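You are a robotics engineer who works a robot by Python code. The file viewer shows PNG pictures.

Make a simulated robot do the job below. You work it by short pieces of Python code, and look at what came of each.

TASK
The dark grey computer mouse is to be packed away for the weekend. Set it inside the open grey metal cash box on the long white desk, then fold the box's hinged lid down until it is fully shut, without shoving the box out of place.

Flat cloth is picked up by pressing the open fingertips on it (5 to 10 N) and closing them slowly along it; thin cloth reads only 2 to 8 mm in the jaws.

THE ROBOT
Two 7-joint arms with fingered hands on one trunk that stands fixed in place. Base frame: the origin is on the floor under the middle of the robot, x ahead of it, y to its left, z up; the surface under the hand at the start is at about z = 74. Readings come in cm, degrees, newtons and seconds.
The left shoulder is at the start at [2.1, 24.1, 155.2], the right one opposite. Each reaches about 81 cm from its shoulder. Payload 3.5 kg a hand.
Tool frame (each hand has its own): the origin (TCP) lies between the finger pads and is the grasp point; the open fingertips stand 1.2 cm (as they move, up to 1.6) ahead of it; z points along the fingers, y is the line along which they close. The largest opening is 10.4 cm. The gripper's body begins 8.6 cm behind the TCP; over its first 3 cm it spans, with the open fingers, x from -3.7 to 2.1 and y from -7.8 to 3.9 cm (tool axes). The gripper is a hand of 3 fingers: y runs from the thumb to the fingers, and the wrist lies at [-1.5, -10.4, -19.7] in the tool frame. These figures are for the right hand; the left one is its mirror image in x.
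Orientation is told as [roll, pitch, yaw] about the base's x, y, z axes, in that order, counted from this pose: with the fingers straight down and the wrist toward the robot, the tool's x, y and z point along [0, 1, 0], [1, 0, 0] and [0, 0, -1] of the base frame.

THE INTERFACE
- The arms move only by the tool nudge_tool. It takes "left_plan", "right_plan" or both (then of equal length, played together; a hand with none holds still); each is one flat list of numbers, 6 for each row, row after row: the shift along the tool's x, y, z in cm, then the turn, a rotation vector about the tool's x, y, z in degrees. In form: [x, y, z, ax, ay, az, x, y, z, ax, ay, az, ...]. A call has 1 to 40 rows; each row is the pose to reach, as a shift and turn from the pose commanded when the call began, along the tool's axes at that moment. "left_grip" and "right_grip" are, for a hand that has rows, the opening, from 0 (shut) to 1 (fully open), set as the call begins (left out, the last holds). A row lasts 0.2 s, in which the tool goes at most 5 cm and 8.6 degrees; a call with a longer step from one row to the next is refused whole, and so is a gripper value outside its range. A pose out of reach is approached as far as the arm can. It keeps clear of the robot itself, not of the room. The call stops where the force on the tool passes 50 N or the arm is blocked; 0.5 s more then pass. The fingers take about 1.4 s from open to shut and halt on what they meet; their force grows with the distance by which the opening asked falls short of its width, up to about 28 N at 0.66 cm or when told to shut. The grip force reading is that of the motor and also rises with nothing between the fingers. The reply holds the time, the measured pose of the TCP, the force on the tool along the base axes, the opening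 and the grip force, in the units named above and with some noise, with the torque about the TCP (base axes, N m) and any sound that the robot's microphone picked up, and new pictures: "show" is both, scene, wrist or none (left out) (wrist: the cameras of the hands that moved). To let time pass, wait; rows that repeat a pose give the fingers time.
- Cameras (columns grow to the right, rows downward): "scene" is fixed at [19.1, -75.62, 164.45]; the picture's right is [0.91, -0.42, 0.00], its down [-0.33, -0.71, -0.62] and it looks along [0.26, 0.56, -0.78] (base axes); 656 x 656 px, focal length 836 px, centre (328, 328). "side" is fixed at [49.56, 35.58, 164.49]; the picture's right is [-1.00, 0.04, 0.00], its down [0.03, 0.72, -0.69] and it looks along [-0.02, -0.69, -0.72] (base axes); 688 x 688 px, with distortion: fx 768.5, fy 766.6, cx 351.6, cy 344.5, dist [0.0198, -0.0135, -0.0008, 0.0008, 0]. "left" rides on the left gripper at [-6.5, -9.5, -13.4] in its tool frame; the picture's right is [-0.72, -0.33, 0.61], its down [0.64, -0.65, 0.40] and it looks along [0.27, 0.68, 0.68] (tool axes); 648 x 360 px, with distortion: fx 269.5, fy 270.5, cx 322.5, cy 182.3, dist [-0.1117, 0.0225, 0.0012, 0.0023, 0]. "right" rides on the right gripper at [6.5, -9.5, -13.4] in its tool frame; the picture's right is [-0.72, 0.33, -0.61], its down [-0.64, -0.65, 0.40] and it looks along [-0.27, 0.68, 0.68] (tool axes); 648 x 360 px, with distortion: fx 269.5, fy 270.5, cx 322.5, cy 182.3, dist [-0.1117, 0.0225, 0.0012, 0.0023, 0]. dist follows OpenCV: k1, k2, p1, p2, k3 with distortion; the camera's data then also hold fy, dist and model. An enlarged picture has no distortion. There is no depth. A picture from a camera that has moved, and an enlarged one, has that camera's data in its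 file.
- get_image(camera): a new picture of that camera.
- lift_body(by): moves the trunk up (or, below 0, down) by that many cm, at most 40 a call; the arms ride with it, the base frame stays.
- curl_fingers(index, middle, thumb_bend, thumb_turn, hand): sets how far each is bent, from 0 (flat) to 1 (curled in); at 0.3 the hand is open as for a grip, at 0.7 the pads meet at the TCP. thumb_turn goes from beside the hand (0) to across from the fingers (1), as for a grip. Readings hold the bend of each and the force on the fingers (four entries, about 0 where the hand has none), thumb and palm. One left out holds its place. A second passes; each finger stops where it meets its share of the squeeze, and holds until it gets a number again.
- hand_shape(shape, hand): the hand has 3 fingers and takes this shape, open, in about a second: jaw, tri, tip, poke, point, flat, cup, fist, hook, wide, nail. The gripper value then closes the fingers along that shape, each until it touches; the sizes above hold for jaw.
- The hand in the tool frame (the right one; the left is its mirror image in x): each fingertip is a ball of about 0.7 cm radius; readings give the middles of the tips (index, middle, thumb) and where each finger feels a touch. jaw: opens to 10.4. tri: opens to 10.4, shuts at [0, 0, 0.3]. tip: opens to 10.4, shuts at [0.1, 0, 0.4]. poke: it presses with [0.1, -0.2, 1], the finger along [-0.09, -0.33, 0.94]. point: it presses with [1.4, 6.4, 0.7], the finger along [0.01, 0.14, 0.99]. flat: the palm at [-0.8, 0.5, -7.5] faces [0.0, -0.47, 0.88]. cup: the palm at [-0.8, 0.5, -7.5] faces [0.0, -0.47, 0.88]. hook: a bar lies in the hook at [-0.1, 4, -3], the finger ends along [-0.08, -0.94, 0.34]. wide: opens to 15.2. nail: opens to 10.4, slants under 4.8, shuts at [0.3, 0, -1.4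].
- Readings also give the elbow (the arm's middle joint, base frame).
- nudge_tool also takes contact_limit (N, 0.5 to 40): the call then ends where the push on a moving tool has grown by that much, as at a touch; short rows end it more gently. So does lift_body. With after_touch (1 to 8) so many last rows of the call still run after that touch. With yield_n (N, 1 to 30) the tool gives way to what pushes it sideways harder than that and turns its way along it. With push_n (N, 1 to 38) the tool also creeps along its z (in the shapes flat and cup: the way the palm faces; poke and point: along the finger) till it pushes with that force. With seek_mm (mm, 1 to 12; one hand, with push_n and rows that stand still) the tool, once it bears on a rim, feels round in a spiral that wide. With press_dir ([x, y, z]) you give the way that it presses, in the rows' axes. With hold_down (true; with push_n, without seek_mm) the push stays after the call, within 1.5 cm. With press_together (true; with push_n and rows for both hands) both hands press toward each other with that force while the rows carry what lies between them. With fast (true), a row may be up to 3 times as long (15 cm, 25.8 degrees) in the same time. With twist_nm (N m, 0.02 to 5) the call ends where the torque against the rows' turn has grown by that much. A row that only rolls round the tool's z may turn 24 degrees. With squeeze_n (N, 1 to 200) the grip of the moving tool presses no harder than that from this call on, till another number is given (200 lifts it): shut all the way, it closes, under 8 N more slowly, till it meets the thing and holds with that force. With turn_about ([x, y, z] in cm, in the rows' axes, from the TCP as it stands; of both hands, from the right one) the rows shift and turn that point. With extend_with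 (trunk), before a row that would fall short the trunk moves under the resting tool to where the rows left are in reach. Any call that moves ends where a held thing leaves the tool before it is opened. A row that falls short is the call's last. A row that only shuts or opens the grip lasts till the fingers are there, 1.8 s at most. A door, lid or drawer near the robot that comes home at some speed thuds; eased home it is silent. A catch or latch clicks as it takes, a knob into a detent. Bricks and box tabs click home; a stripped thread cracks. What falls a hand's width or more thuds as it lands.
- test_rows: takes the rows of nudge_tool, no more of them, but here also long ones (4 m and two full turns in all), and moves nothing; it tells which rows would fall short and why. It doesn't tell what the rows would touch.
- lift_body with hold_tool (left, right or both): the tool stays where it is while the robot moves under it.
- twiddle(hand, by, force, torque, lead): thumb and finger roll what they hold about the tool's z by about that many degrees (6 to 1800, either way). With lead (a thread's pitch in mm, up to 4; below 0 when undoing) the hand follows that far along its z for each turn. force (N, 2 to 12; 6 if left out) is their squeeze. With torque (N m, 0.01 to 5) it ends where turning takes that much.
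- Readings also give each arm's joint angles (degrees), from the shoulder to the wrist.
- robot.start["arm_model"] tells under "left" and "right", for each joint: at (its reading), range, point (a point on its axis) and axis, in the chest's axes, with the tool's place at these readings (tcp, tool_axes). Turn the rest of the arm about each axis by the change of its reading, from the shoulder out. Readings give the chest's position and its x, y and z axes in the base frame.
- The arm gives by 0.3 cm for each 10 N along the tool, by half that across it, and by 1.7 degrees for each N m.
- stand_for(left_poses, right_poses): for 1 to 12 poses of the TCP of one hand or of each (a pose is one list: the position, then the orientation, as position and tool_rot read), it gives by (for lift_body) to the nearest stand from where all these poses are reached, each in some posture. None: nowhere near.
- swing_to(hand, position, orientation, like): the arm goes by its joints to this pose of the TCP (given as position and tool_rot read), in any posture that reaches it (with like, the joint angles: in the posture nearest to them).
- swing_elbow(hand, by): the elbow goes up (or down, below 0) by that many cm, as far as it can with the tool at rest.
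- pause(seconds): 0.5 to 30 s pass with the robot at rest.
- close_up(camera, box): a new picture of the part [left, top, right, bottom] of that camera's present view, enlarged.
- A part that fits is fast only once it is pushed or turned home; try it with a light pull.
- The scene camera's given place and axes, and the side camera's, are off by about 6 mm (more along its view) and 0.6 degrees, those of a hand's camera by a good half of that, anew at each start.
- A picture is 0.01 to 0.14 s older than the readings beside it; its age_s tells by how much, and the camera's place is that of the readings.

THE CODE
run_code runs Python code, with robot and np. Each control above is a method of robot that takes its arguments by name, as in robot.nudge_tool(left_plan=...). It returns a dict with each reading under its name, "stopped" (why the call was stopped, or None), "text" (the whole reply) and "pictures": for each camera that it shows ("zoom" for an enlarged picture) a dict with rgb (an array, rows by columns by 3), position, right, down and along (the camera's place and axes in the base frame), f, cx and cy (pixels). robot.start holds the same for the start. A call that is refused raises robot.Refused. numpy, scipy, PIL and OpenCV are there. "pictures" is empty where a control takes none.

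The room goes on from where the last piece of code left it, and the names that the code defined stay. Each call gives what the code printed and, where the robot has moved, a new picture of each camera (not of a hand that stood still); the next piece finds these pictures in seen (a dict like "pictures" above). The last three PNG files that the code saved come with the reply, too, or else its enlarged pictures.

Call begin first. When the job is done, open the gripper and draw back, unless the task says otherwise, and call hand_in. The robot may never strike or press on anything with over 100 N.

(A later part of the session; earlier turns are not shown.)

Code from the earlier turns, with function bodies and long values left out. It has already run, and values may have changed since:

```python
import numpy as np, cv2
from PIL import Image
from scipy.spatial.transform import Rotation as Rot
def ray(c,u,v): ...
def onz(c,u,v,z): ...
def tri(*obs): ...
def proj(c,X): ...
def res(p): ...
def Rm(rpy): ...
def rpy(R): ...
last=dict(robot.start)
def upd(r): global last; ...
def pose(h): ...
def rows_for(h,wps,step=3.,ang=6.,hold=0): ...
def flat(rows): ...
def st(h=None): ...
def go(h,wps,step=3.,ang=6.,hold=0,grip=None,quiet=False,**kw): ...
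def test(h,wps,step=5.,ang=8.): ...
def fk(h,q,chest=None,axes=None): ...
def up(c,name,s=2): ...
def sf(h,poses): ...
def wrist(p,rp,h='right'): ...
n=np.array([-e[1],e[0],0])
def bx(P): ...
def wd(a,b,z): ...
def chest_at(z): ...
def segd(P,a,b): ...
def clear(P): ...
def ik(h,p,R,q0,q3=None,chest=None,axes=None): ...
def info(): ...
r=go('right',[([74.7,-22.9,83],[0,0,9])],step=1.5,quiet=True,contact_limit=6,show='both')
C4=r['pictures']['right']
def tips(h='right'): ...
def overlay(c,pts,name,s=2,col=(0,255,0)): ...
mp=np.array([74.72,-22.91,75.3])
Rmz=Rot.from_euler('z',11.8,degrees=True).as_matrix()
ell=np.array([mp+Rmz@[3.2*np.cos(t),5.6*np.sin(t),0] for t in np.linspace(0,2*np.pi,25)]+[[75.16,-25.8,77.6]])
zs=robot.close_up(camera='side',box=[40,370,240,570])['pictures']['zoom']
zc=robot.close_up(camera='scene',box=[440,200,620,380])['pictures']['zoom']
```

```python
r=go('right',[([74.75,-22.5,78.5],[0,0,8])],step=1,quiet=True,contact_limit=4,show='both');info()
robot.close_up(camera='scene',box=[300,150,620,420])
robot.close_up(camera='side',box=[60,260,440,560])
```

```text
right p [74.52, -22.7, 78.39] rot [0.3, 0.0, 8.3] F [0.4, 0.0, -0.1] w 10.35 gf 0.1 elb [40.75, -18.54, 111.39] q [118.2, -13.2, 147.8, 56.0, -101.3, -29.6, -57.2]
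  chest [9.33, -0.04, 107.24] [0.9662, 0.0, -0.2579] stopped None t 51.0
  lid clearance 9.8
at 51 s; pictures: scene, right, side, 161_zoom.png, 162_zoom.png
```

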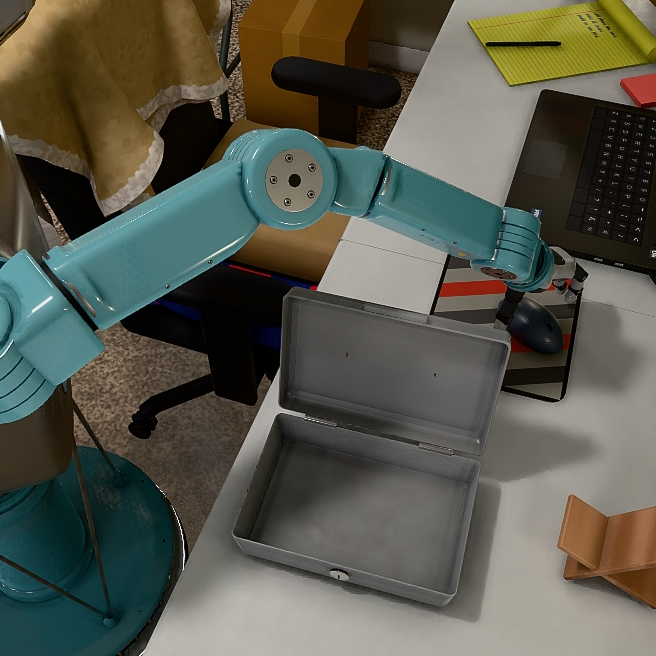

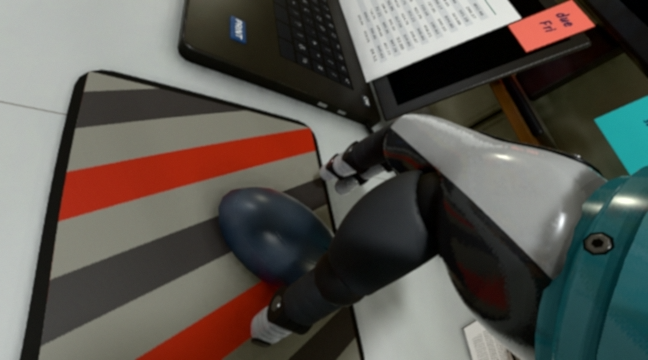

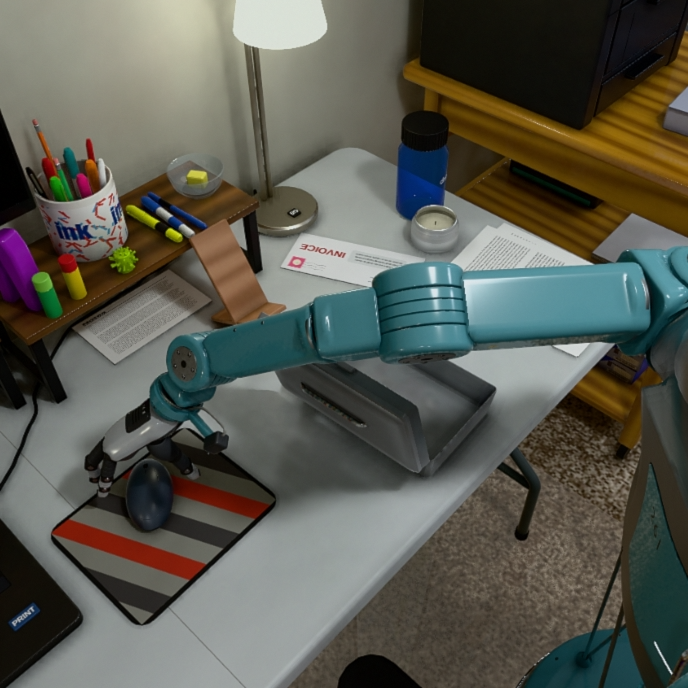

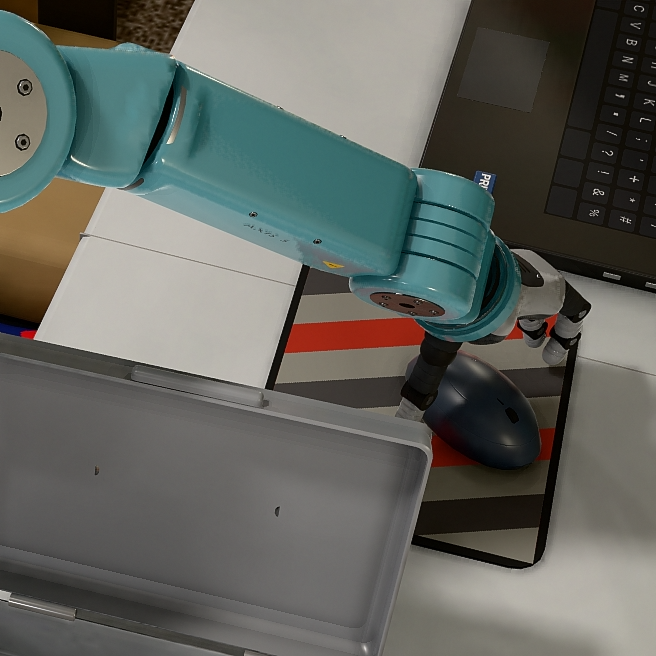

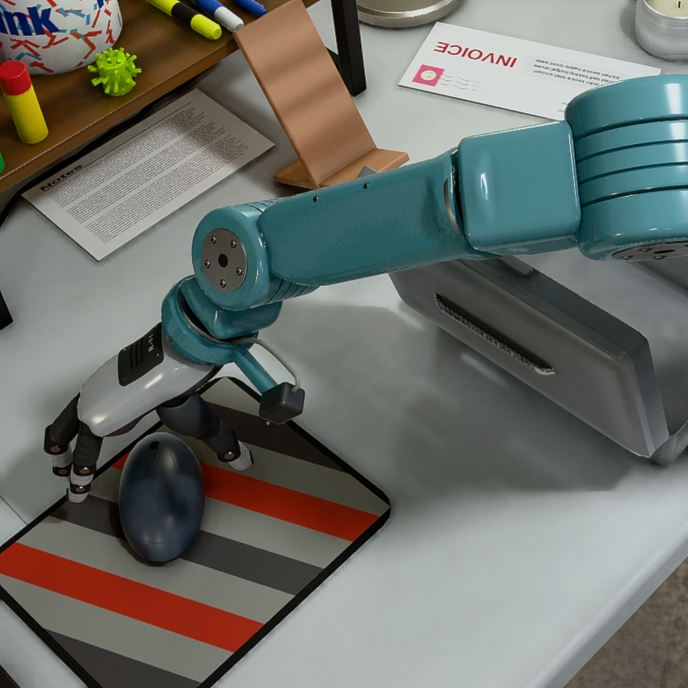

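```python
r=go('right',[([74.8,-22.5,76.2],[0,0,8]),([74.8,-22.5,74.8],[0,0,8])],step=.35,quiet=True,contact_limit=3,show='both');info();print(tips().round(2),last['right_finger forces'],last.get('right_touch'))
```

```text
right p [74.83, -22.52, 75.4] rot [-0.1, -0.1, 7.9] F [0.0, 0.4, 0.9] w 10.35 gf 0.2 elb [41.13, -19.07, 108.46] q [112.8, -12.8, 146.3, 51.1, -100.5, -28.0, -55.6]
  chest [9.32, -0.03, 107.23] [0.9662, 0.0, -0.2578] stopped stopped in row 12 (right hand): the force on the tool changed by as much as was asked; the commanded pose now lies on the row's line, as far along as the tool got t 54.0
  lid clearance 8.7
[[ 80.52 -21.16  75.07]
 [ 80.82 -22.82  74.96]
 [ 68.95 -23.26  75.18]] [0.0, 0.6, 0.0, 0.0, 0.1, 0.1] [None, [-0.81, 6.17, 1.18], None]
at 54 s; pictures: scene, right, side
```

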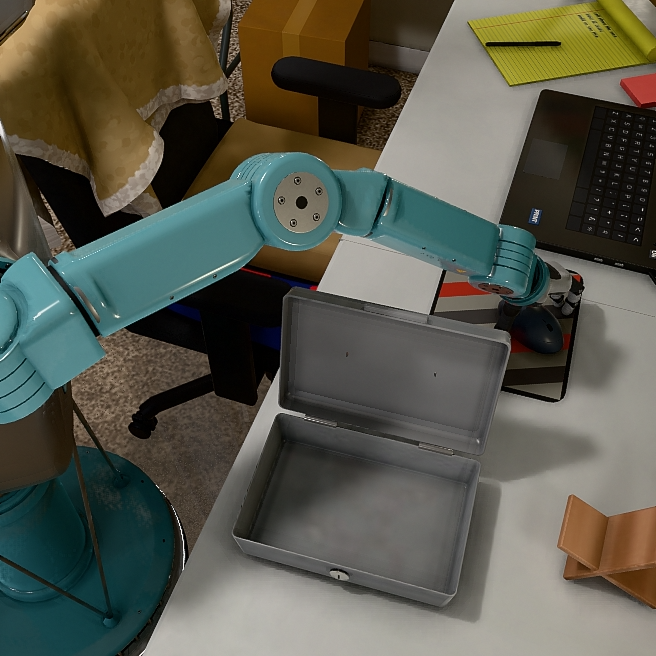

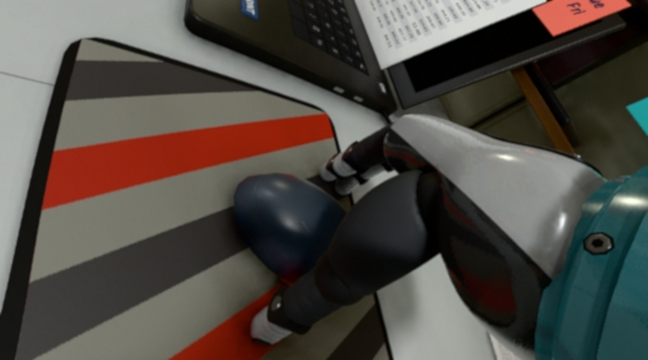

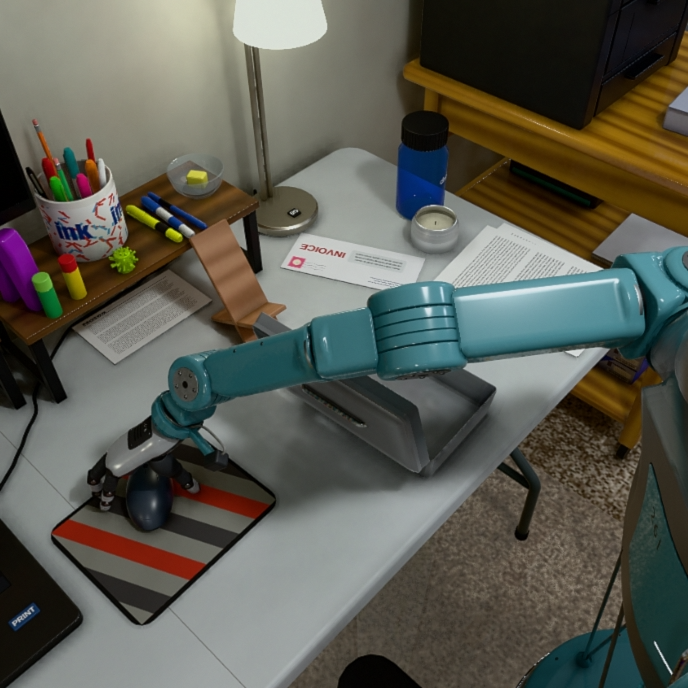

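```python
r=go('right',[([74.8,-22.5,75.75],None)],step=.5,quiet=True)
r=upd(robot.nudge_tool(right_plan=[0.]*6*8,right_grip=0,squeeze_n=12,show='both'));info()
print(tips().round(2),last['right_finger forces'],r.get('right_touch'))
robot.close_up(camera='side',box=[70,400,240,570])
```

```text
right p [74.88, -22.38, 75.75] rot [-0.1, 0.0, 7.9] F [-0.3, 0.1, 0.1] w 5.6 gf 11.5 elb [40.98, -18.73, 108.75] q [113.3, -13.0, 146.2, 51.6, -100.4, -28.2, -55.7]
  chest [9.32, -0.03, 107.24] [0.9662, 0.0, -0.2578] stopped None t 58.3
  lid clearance 8.9
[[ 78.32 -21.35  75.43]
 [ 78.65 -22.88  75.35]
 [ 71.26 -22.85  75.39]] [6.8, 4.0, 0.0, 0.1, 11.3, 0.0] [[0.67, 3.16, 0.49], [-1.1, 3.22, 0.53], [0.01, -3.08, 0.42]]
at 58 s; pictures: scene, right, side, 168_zoom.png
```

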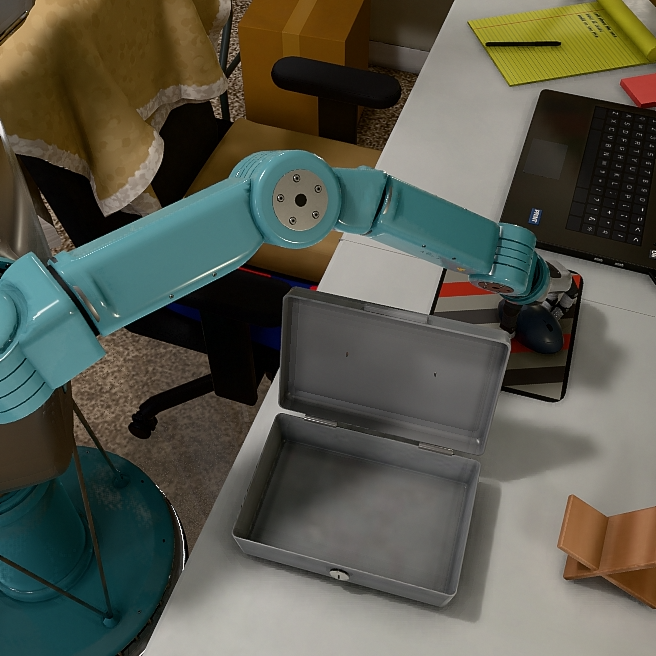

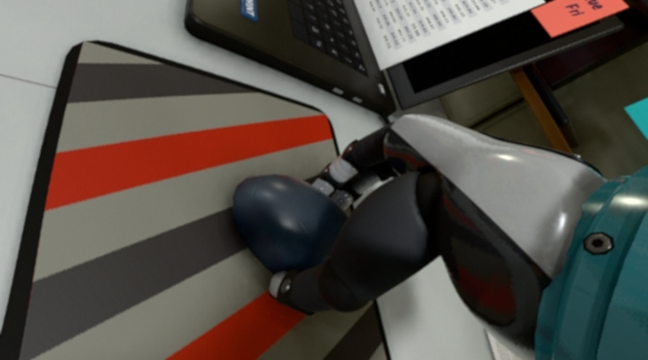

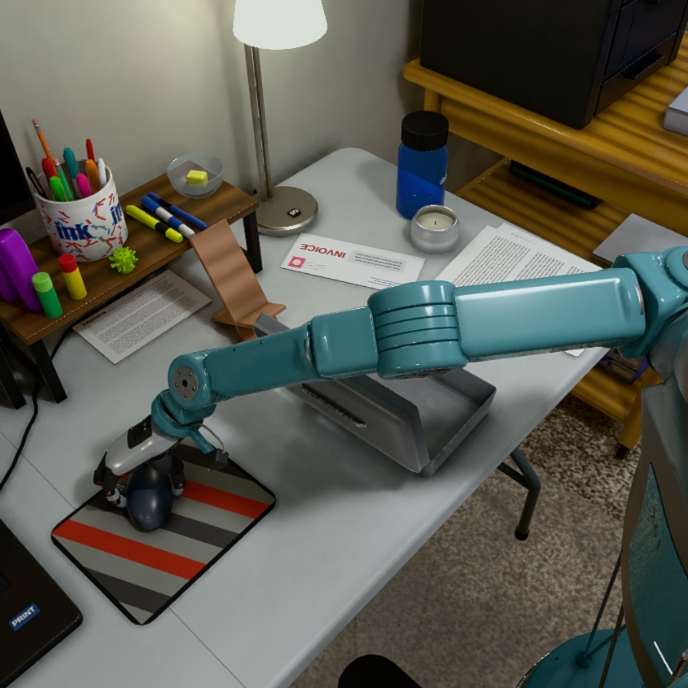

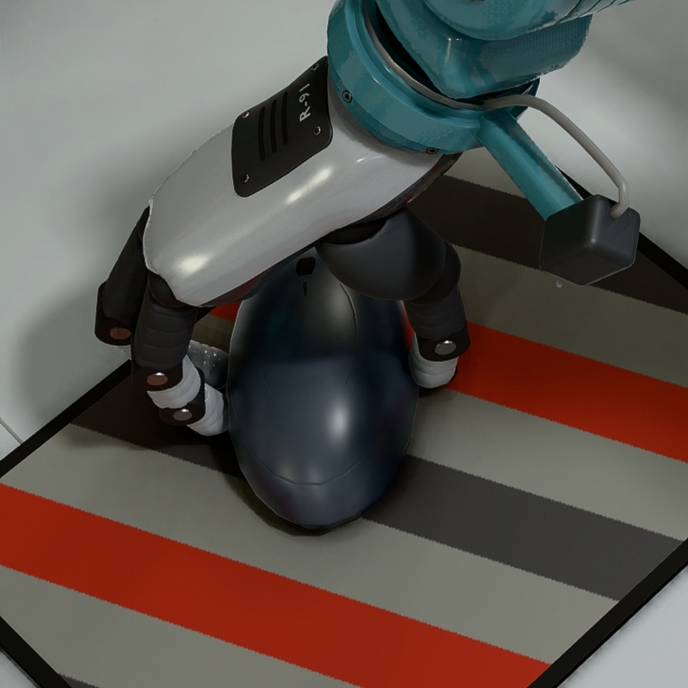

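```python
G0=r['pictures']['right']
p,R=pose('right')
r=go('right',[(p+[0,0,3],None)],step=.6,quiet=True,hold=3,show='both');info()
print(last['right_finger forces'],r.get('right_touch'))
r=upd(robot.pause(seconds=1.5));info();print(last['right_finger forces'],r.get('right_touch'))
robot.close_up(camera='side',box=[70,400,240,570])
```

```text
right p [74.91, -22.32, 78.61] rot [-0.1, 0.0, 8.0] F [0.3, 0.1, -0.5] w 5.6 gf 11.8 elb [40.61, -18.25, 110.73] q [117.0, -14.4, 144.5, 54.2, -100.7, -30.9, -54.4]
  chest [9.33, -0.03, 107.23] [0.9662, 0.0, -0.2579] stopped None t 60.0
  lid clearance 10.3
[6.6, 4.0, 0.0, 0.0, 10.8, 0.1] [[0.59, 3.16, 0.46], [-1.05, 3.22, 0.46], [-0.06, -3.1, 0.47]]
right p [74.91, -22.32, 78.59] rot [-0.1, 0.0, 7.9] F [0.7, 0.7, -0.5] w 5.6 gf 11.9 elb [40.61, -18.25, 110.73] q [116.9, -14.4, 144.5, 54.2, -100.7, -30.9, -54.4]
  chest [9.33, -0.03, 107.24] [0.9662, 0.0, -0.2579] stopped None t 61.5
  lid clearance 10.3
[6.8, 3.9, 0.0, 0.1, 10.7, 0.0] [[0.55, 3.16, 0.43], [-1.05, 3.19, 0.45], [-0.02, -3.07, 0.48]]
at 62 s; pictures: scene, right, side, 172_zoom.png
```

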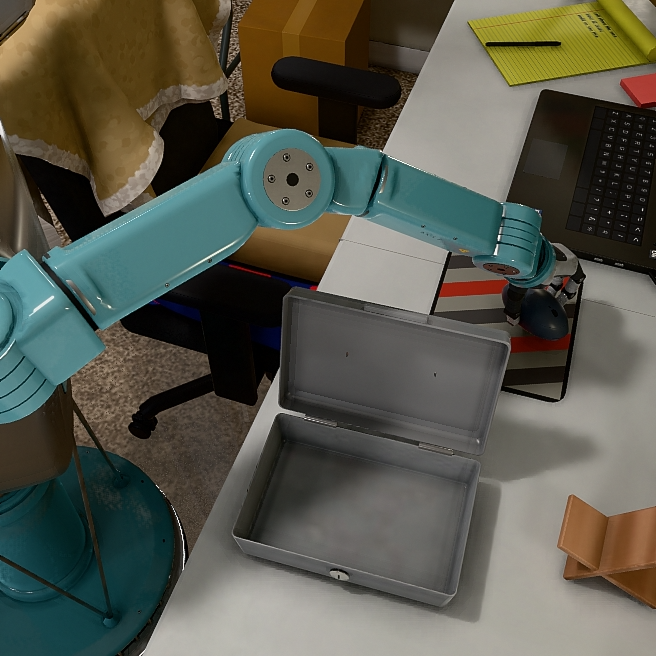

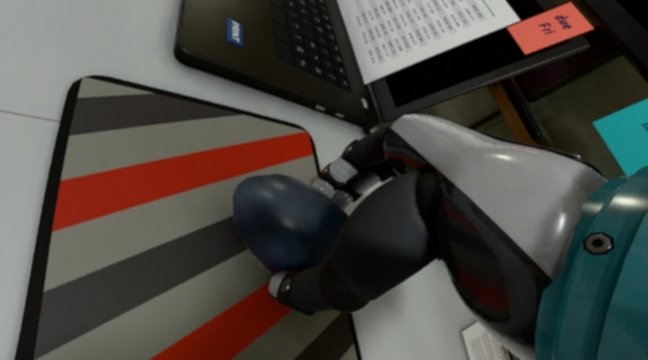

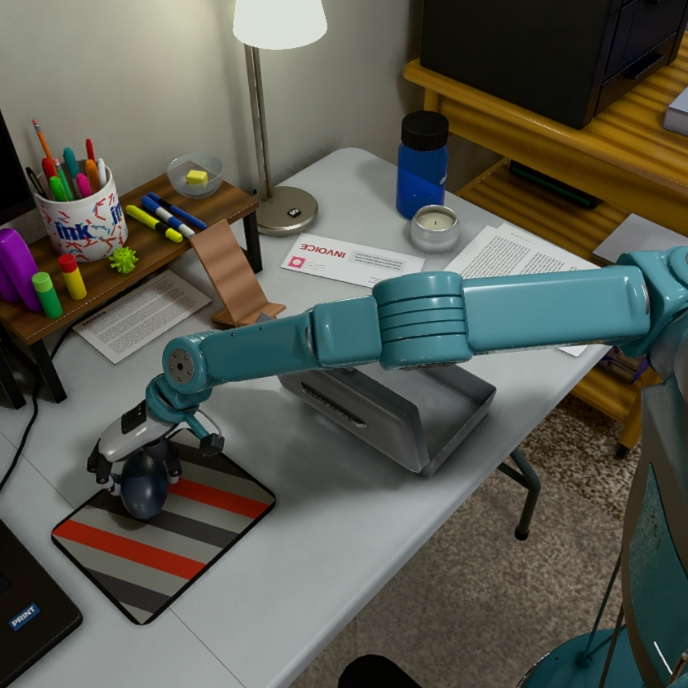

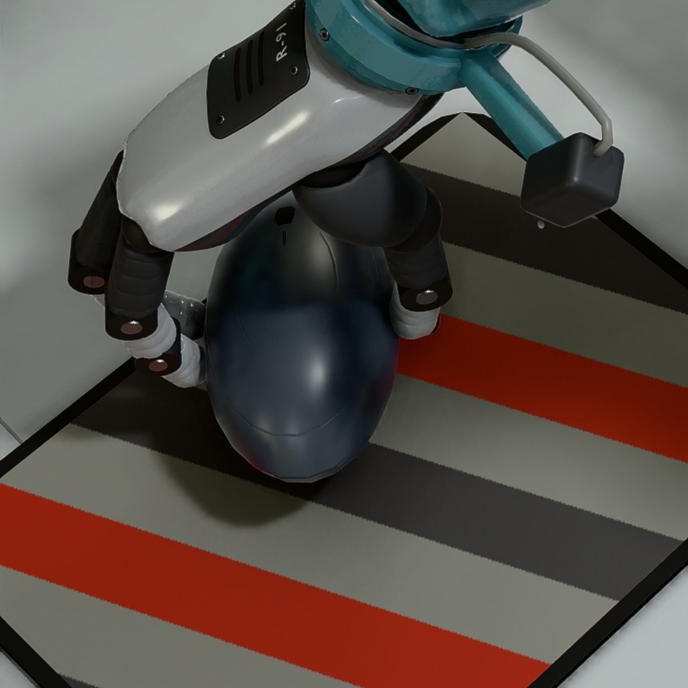

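```python
r=go('right',[([74.5,-23,90],[0,0,8]),([72.5,-27,102],[0,-1,6])],step=1.5,quiet=True);info()
r=upd(robot.lift_body(by=12,hold_tool='right'));info();st('left')
print(last['right_finger forces'],r.get('right_touch'))
```

```text
right p [72.55, -26.87, 102.11] rot [-0.1, -1.2, 6.0] F [1.1, -0.1, -0.6] w 5.6 gf 11.9 elb [35.63, -19.85, 124.68] q [145.5, -10.5, 146.8, 60.7, -124.6, -47.2, -40.1]
  chest [9.26, -0.01, 107.15] [0.9658, 0.0, -0.2591] stopped None t 65.4
  lid clearance 22.9
right p [72.6, -26.85, 102.08] rot [-0.1, -1.2, 6.0] F [-0.4, -0.4, -0.8] w 5.59 gf 12.1 elb [36.01, -21.55, 127.93] q [120.3, -7.5, 146.4, 48.8, -119.2, -39.3, -41.2]
  chest [4.95, -0.09, 119.12] [0.9902, 0.0, -0.1398] stopped None t 68.0
  lid clearance 23.0
left p [34.94, 13.0, 186.03] rot [150.4, -48.8, -160.4] F [0.5, 0.2, -0.4] w 8.67 gf 0.0 elb [28.4, 27.63, 140.17] q [138.1, 8.8, -20.8, 64.0, 32.2, -25.1, -8.9]
  chest [4.95, -0.09, 119.12] [0.9902, 0.0, -0.1398] stopped None t 68.0
[6.6, 3.6, 0.0, 0.0, 10.2, 0.0] [[0.48, 3.1, 0.45], [-0.97, 3.22, 0.51], [-0.03, -3.14, 0.38]]
at 68 s; pictures: scene, right, left, side
```

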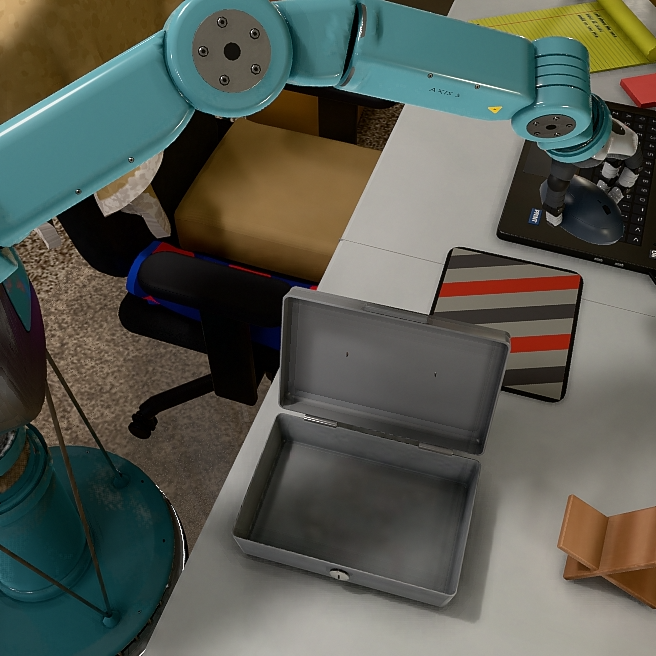

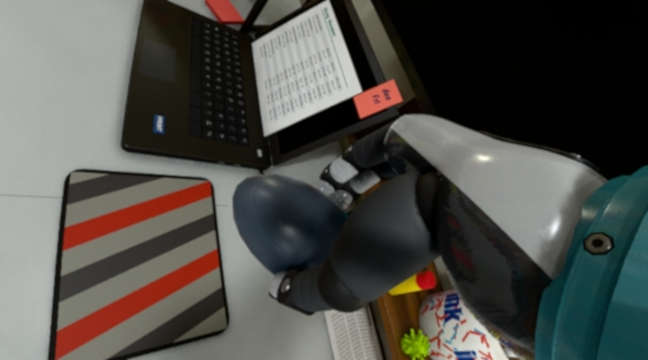

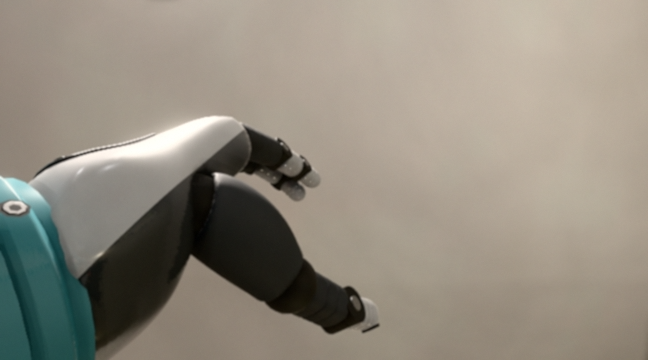

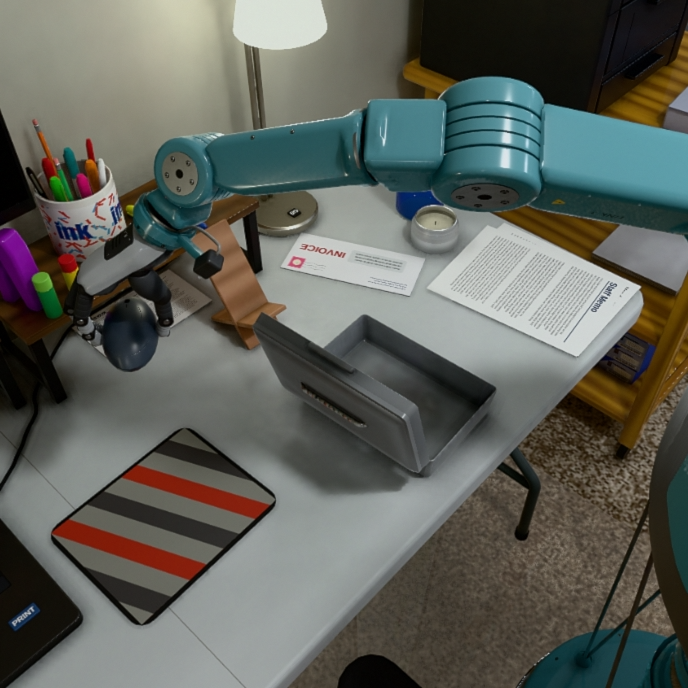

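```python
r=go('left',[([35,13,178],None)],step=2)
r=upd(robot.swing_elbow(hand='right',by=-18));info()
r=go('right',[([68,-28,103],[0,0,5])],step=1.5,quiet=True);info()
print(last['right_finger forces'],r.get('right_touch'))
```

```text
left p [35.01, 13.08, 177.94] rot [150.4, -48.8, -160.4] F [0.4, 0.6, 0.5] w 8.67 gf 0.1 elb [33.0, 29.74, 133.47] q [121.1, 11.9, -17.6, 91.5, 20.6, -34.6, 1.6]
  chest [4.96, -0.11, 119.45] [0.9905, 0.0, -0.1376] stopped None t 69.5
right p [72.63, -26.98, 102.1] rot [-0.2, -1.2, 6.0] F [0.0, -0.6, -1.4] w 5.64 gf 12.1 elb [36.46, -22.61, 112.47] q [80.6, -6.4, 30.7, 48.4, -18.7, -78.9, -23.8]
  chest [4.95, -0.08, 119.47] [0.9905, 0.0, -0.1374] stopped None t 72.4
  lid clearance 16.9
right p [67.85, -27.85, 102.87] rot [0.0, -0.2, 4.9] F [1.0, 0.2, -1.2] w 5.59 gf 12.0 elb [35.29, -21.88, 108.08] q [71.4, -5.8, 22.5, 68.7, -11.9, -92.6, -22.4]
  chest [4.94, -0.09, 119.5] [0.9906, 0.0, -0.1371] stopped None t 73.7
  lid clearance 13.1
[6.5, 3.7, 0.1, 0.1, 10.1, 0.0] [[0.48, 3.17, 0.51], [-0.99, 3.17, 0.49], [-0.03, -3.18, 0.35]]
at 74 s; pictures: scene, right, left, side
```

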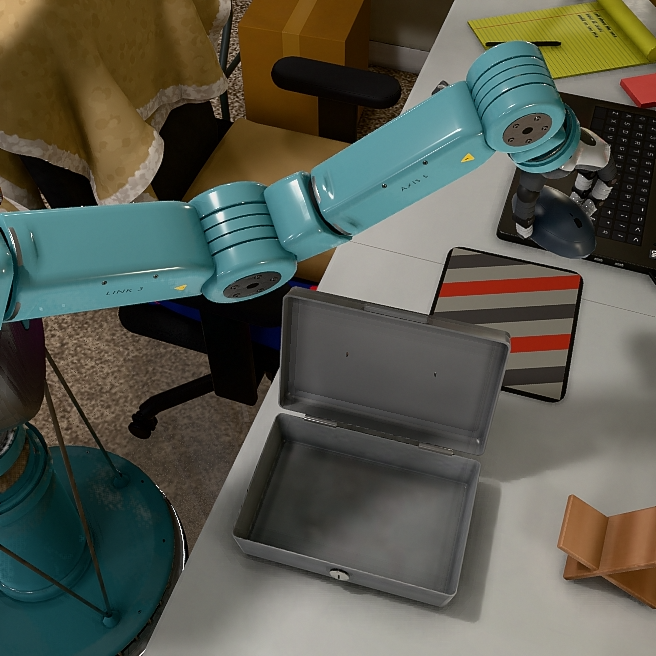

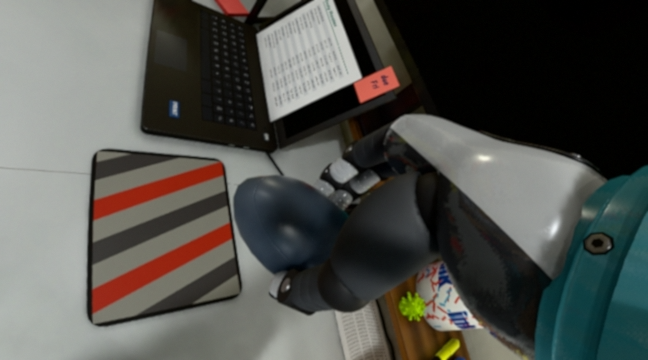

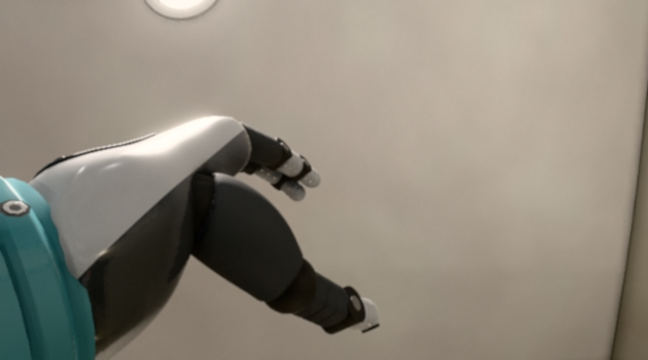

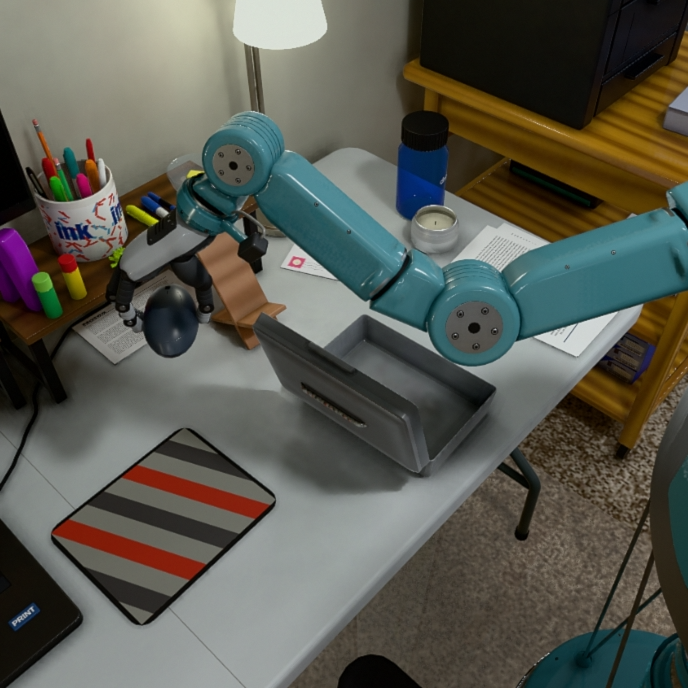

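```python
r=upd(robot.lift_body(by=14,hold_tool='right'));info();st('left')
tp,tR=pose('right');q=np.array(last['right_joint angles'])
if q[2]>-10:
    q,err=ik('right',tp,tR,q,-25);print('want',q.round(0),round(err,2))
    r=upd(robot.swing_to(hand='right',position=list(map(float,tp)),orientation=list(map(float,rpy(tR))),like=list(map(float,q))));info()
print(last['right_finger forces'],r.get('right_touch'))
print(wd(0,8,76))
```

```text
right p [67.84, -27.87, 102.92] rot [0.0, 0.0, 4.9] F [0.4, 0.4, -0.6] w 5.58 gf 11.6 elb [30.48, -23.37, 119.26] q [60.7, -3.4, 24.9, 49.0, -9.5, -68.4, -22.6]
  chest [1.75, -0.03, 133.03] [0.9988, 0.0, -0.0495] stopped None t 76.6
  lid clearance 22.2
left p [35.01, 12.86, 191.96] rot [150.4, -48.8, -160.4] F [0.4, 0.2, 0.2] w 8.67 gf 0.0 elb [30.3, 29.31, 146.95] q [115.2, 11.9, -19.0, 86.4, 21.5, -28.6, 0.3]
  chest [1.75, -0.03, 133.03] [0.9988, 0.0, -0.0495] stopped None t 76.6
want [ 61.  17. -25.  49.  30. -64.   2.] 0.0
right p [67.88, -27.88, 102.83] rot [0.0, 0.0, 4.9] F [1.0, 0.3, -1.0] w 5.59 gf 12.1 elb [29.8, -31.76, 119.5] q [60.0, 16.5, -22.9, 48.8, 28.2, -64.3, 0.7]
  chest [1.7, 0.01, 133.38] [0.9988, 0.0, -0.0483] stopped None t 78.3
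  lid clearance 22.7
[6.3, 3.4, 0.1, 0.0, 9.9, 0.0] [[0.54, 3.16, 0.46], [-1.0, 3.2, 0.48], [-0.01, -2.99, 0.44]]
[ 40.53400381 -38.26713633  76.        ]
at 78 s; pictures: scene, left, side
```

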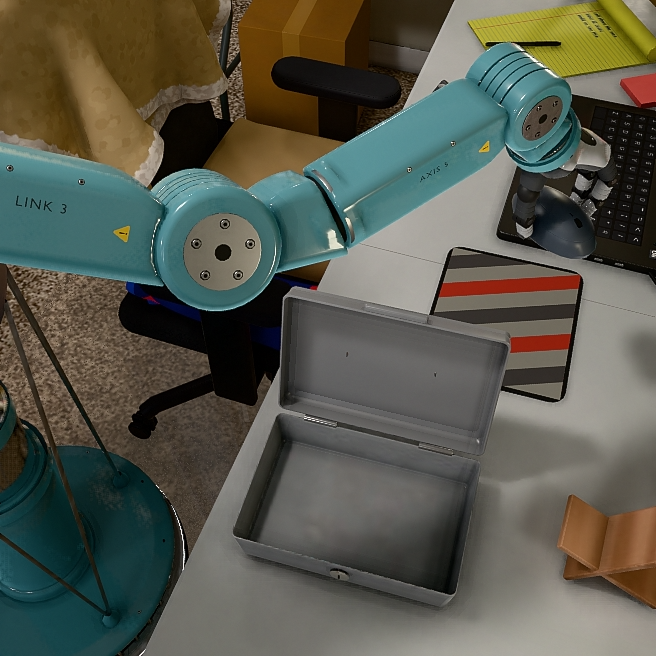

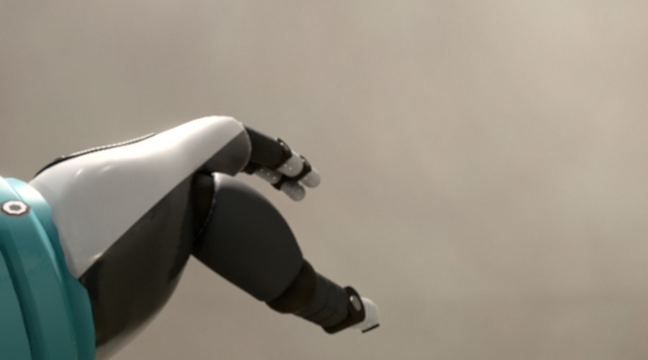

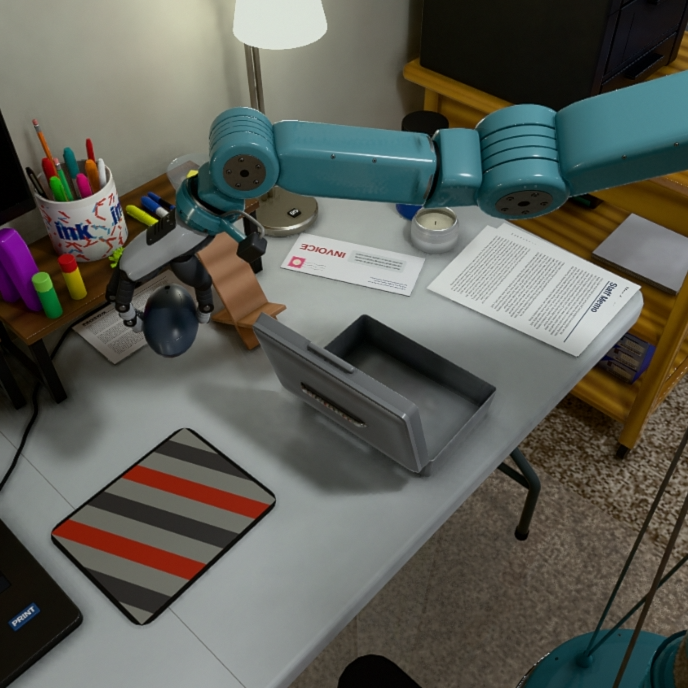

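```python
c=wd(0,8,103)
w=[(c,[0,0,0]),(wd(0,8,84),[0,0,0]),(wd(0,8,75.5),[0,0,0])]
print(test('right',w))
r=go('right',w[:1],step=1.5,quiet=True);info()
r=go('right',w[1:2],step=1.5,quiet=True,show='both');info()
print(last['right_finger forces'],r.get('right_touch'))
```

```text
every row is in reach
right fingertips at the last pose, as now bent (base frame): [[44.1, -37.7, 75.2], [44.1, -39.3, 75.2], [36.9, -38.3, 75.3]]
right p [40.48, -38.23, 103.0] rot [0.3, 0.0, 0.0] F [0.0, 0.0, -1.1] w 5.54 gf 11.6 elb [4.56, -46.73, 113.13] q [-2.8, 47.9, 9.9, 123.8, 42.0, -78.4, 18.9]
  chest [1.73, 0.03, 133.37] [0.9988, 0.0, -0.0486] stopped None t 82.8
  lid clearance 28.9
right p [40.6, -38.38, 84.07] rot [-0.5, 0.1, 0.0] F [1.1, -0.2, -1.3] w 5.53 gf 12.0 elb [2.58, -41.26, 108.05] q [-6.6, 35.0, -2.5, 97.8, 28.5, -49.1, 8.6]
  chest [1.73, 0.03, 133.37] [0.9988, 0.0, -0.0486] stopped None t 85.8
  lid clearance 19.3
[6.5, 3.6, 0.1, 0.1, 10.1, 0.1] [[0.57, 3.09, 0.51], [-1.07, 3.1, 0.58], [-0.02, -2.97, 0.5]]
at 86 s; pictures: scene, right, side
```

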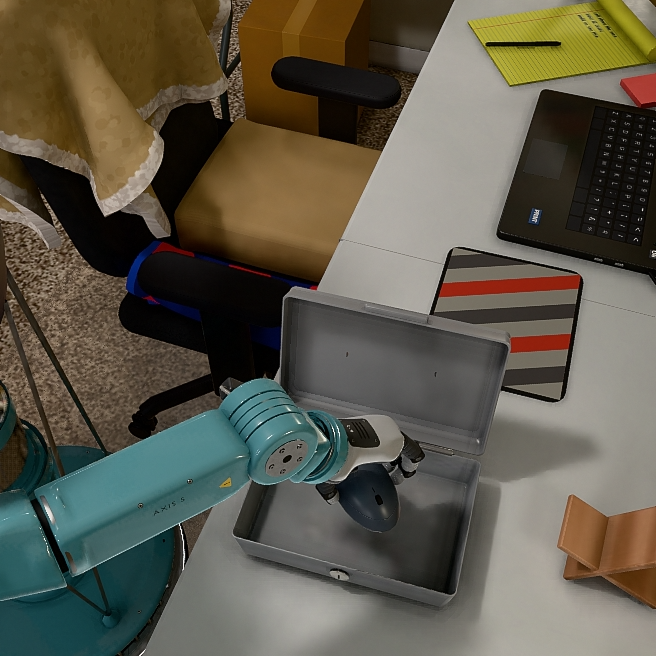

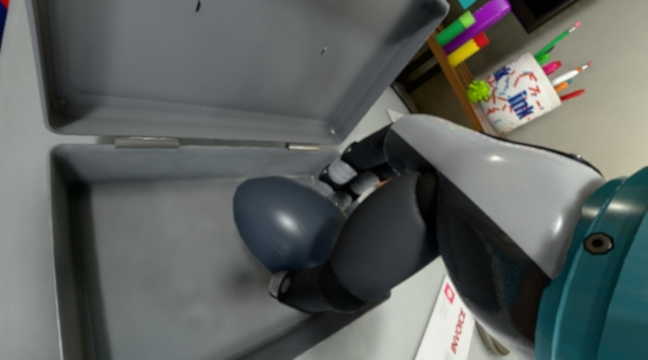

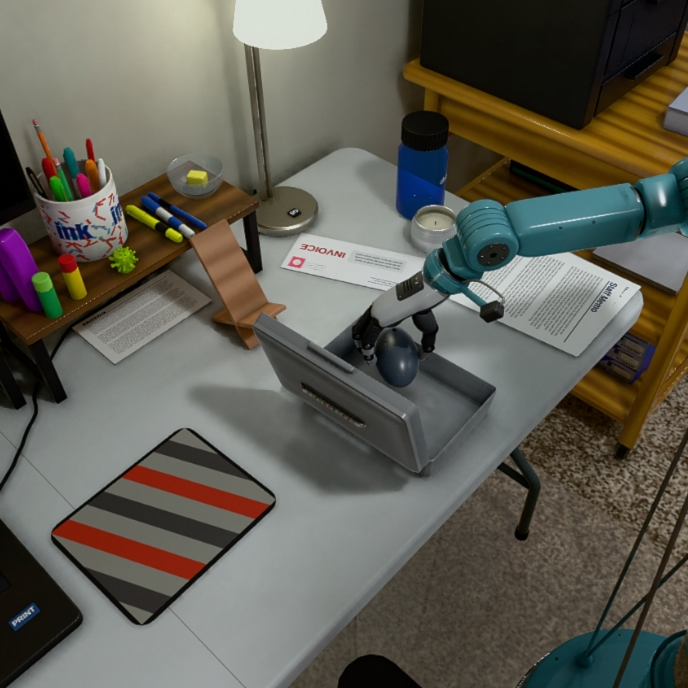

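```python
W1=r['pictures']['right']
r=go('right',[(wd(0,8,77.5),[0,0,0])],step=1,quiet=True,contact_limit=4,show='wrist');info()
W2=r['pictures']['right']
if not r['stopped']:
    r=go('right',[(wd(0,8,74.8),[0,0,0])],step=.2,quiet=True,contact_limit=2.5);info()
r=upd(robot.pause(seconds=.6));info()
print(last['right_finger forces'],r.get('right_touch'))
```

```text
right p [40.49, -38.25, 77.6] rot [0.0, -0.3, 0.0] F [0.7, 0.0, -0.8] w 5.5 gf 11.9 elb [3.84, -39.37, 107.05] q [-3.4, 31.2, -6.7, 83.4, 28.9, -37.6, 3.7]
  chest [1.72, 0.02, 133.37] [0.9988, 0.0, -0.0485] stopped None t 88.8
  lid clearance 17.7
right p [40.65, -38.31, 76.01] rot [0.0, -0.2, 0.0] F [0.1, -0.1, 0.0] w 5.55 gf 12.3 elb [4.63, -38.8, 106.72] q [-1.9, 30.2, -8.1, 78.9, 29.4, -34.5, 2.2]
  chest [1.71, 0.04, 133.37] [0.9988, 0.0, -0.0484] stopped stopped in row 10 (right hand): the force on the tool changed by as much as was asked; the commanded pose now lies on the row's line, as far along as the tool got t 91.4
  lid clearance 17.2
right p [40.64, -38.35, 76.01] rot [0.0, -0.2, 0.1] F [0.7, -0.9, -0.2] w 5.54 gf 11.9 elb [4.63, -38.8, 106.72] q [-1.9, 30.3, -8.1, 78.9, 29.4, -34.5, 2.1]
  chest [1.71, 0.03, 133.37] [0.9988, 0.0, -0.0485] stopped None t 92.0
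  lid clearance 17.3
[6.4, 3.9, 0.0, 0.0, 11.0, 0.0] [[0.6, 3.15, 0.46], [-0.96, 3.19, 0.49], [0.02, -2.96, 0.61]]
at 92 s; pictures: scene, right, side
```

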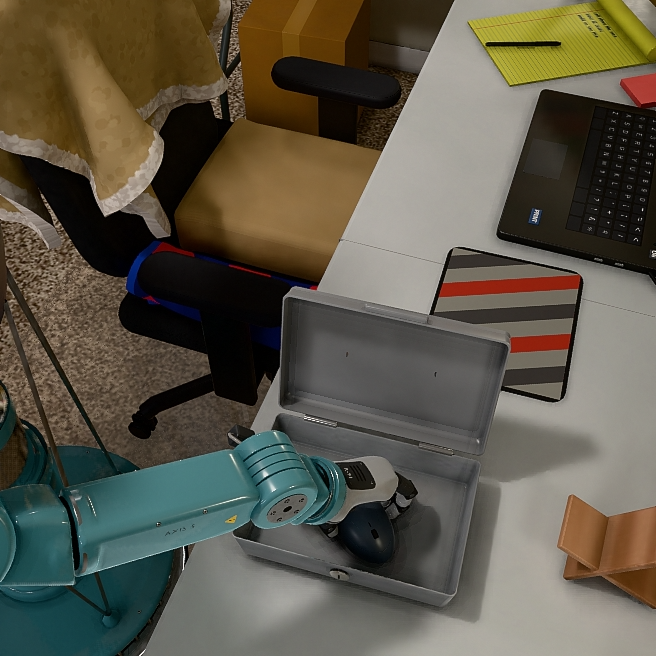

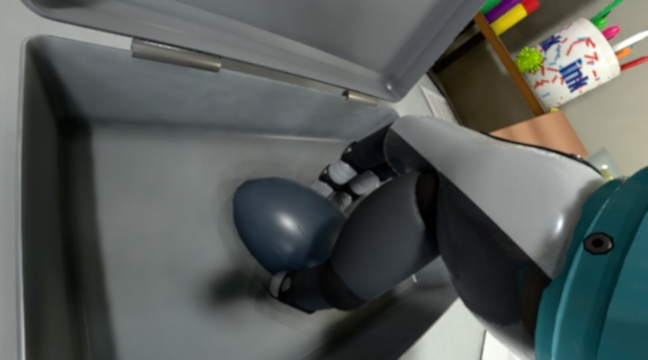

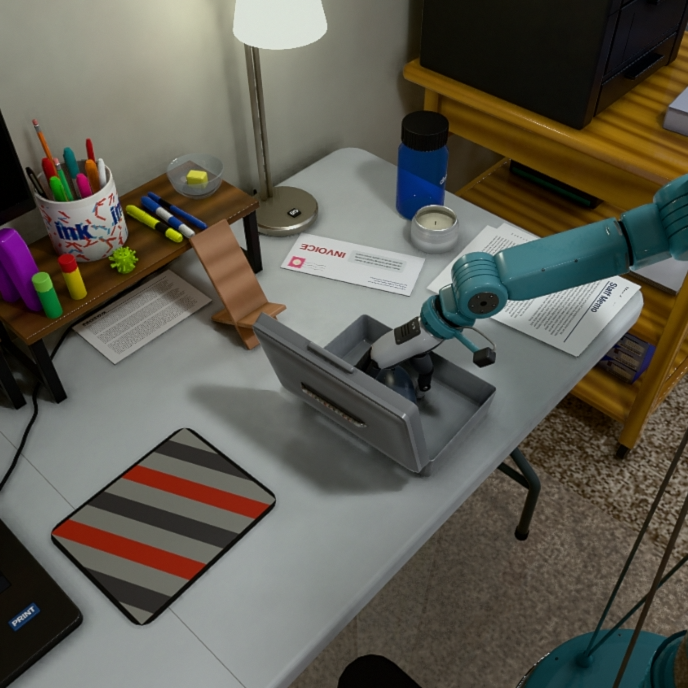

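```python
r=upd(robot.nudge_tool(right_plan=[0.]*6*6,right_grip=0.82));info();print(r['right_finger forces'])
r=go('right',[(wd(0,8,84),[0,0,0])],step=1,quiet=True,contact_limit=4,show='wrist');info();W3=r['pictures']['right']
r=go('right',[(wd(0,6,102),[0,0,0])],step=2,quiet=True,show='wrist');info();W4=r['pictures']['right']
```

```text
right p [40.65, -38.34, 76.01] rot [0.0, -0.3, 0.0] F [0.6, -0.1, -0.9] w 8.72 gf 0.1 elb [4.63, -38.8, 106.72] q [-2.0, 30.3, -8.1, 78.9, 29.4, -34.4, 2.1]
  chest [1.71, 0.03, 133.37] [0.9988, 0.0, -0.0485] stopped None t 94.3
  lid clearance 17.3
[0.0, 0.0, 0.0, 0.0, 0.0, 0.0]
right p [40.42, -38.13, 84.09] rot [0.1, 0.3, 0.1] F [0.3, -0.1, -0.3] w 8.72 gf 0.0 elb [2.69, -41.4, 108.27] q [-6.6, 35.4, -2.8, 98.0, 29.2, -49.2, 9.1]
  chest [1.71, 0.03, 133.37] [0.9988, 0.0, -0.0485] stopped None t 98.0
  lid clearance 19.3
right p [39.19, -39.86, 101.96] rot [0.1, 0.2, 0.1] F [-0.3, 0.4, 0.7] w 8.72 gf 0.1 elb [2.76, -47.93, 114.41] q [-9.0, 50.2, 13.5, 123.1, 44.4, -73.7, 18.0]
  chest [1.71, 0.03, 133.37] [0.9988, 0.0, -0.0484] stopped None t 100.3
  lid clearance 29.6
at 100 s; pictures: scene, right, side
```

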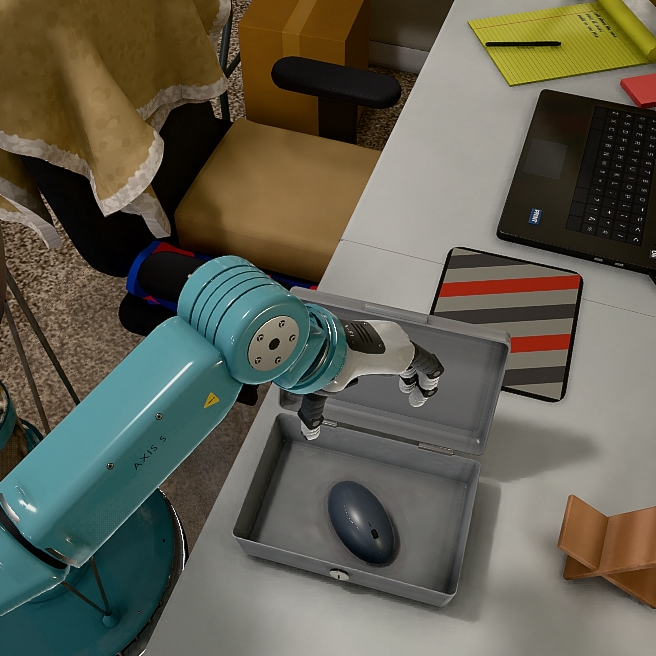

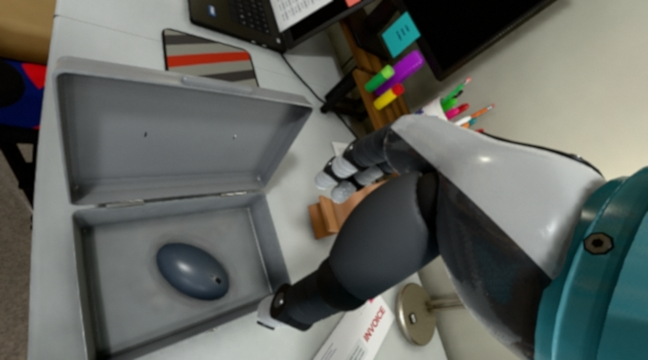

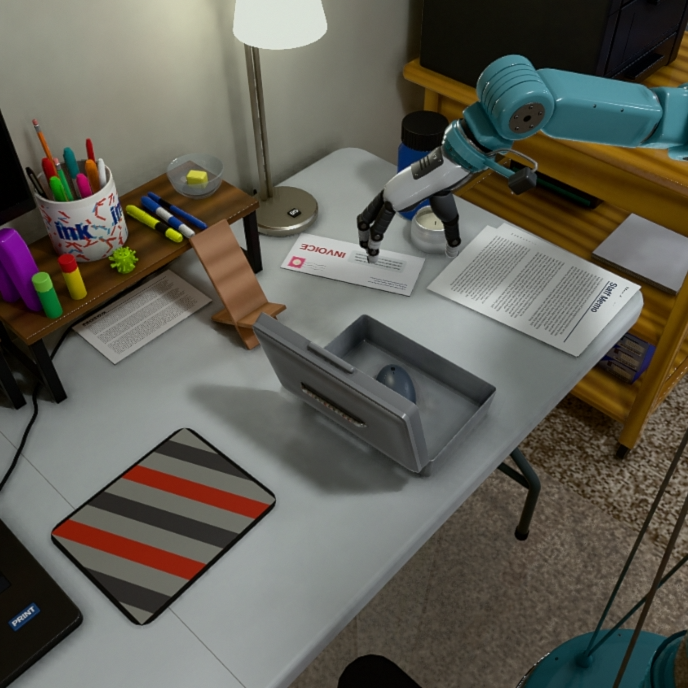

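```python
YAW=np.degrees(np.arctan2(n[1],n[0]));print(YAW)
print(test('right',[(wd(0,12,103),[0,0,YAW])]))
r=go('right',[(wd(0,12,103),[0,0,YAW])],step=2,quiet=True,grip=0.6,show='wrist');info();W5=r['pictures']['right']
def model(th,hb=17.0,hz=79.9):
    t=np.radians(th)
    def L(a,rr,tt): return wd(a,hb-rr*np.cos(t)+tt*np.sin(t),hz+rr*np.sin(t)+tt*np.cos(t))
    P=[wd(a,b,79.85) for a in np.linspace(-12.2,12.2,9) for b in(0,16.6)]+[wd(a,b,79.85) for a in(-12.2,12.2) for b in np.linspace(0,16.6,6)]
    P+=[L(a,16.6,tt) for a in np.linspace(-12.2,12.2,9) for tt in(0,2.2)]+[L(a,17.5,.5) for a in(-3.4,3.4)]
    return np.array(P)
overlay(W5,model(104.8),'a.png');overlay(W3,model(104.8),'b.png');overlay(W4,model(104.8),'c.png')
```

```text
48.947486063641286
every row is in reach
right fingertips at the last pose, as now bent (base frame): [[46.0, -31.2, 102.5], [47.4, -32.3, 102.6], [39.9, -39.1, 102.7]]
right p [43.32, -35.38, 102.99] rot [-0.2, 0.1, 49.0] F [-0.3, 0.5, -0.9] w 6.33 gf 0.0 elb [10.42, -49.07, 117.15] q [16.1, 55.7, -6.5, 102.9, 78.9, -74.1, -34.5]
  chest [1.74, 0.04, 133.37] [0.9988, -0.0001, -0.0487] stopped None t 102.5
  lid clearance 27.1
at 102 s; pictures: scene, right, side, a.png, b.png, c.png
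```

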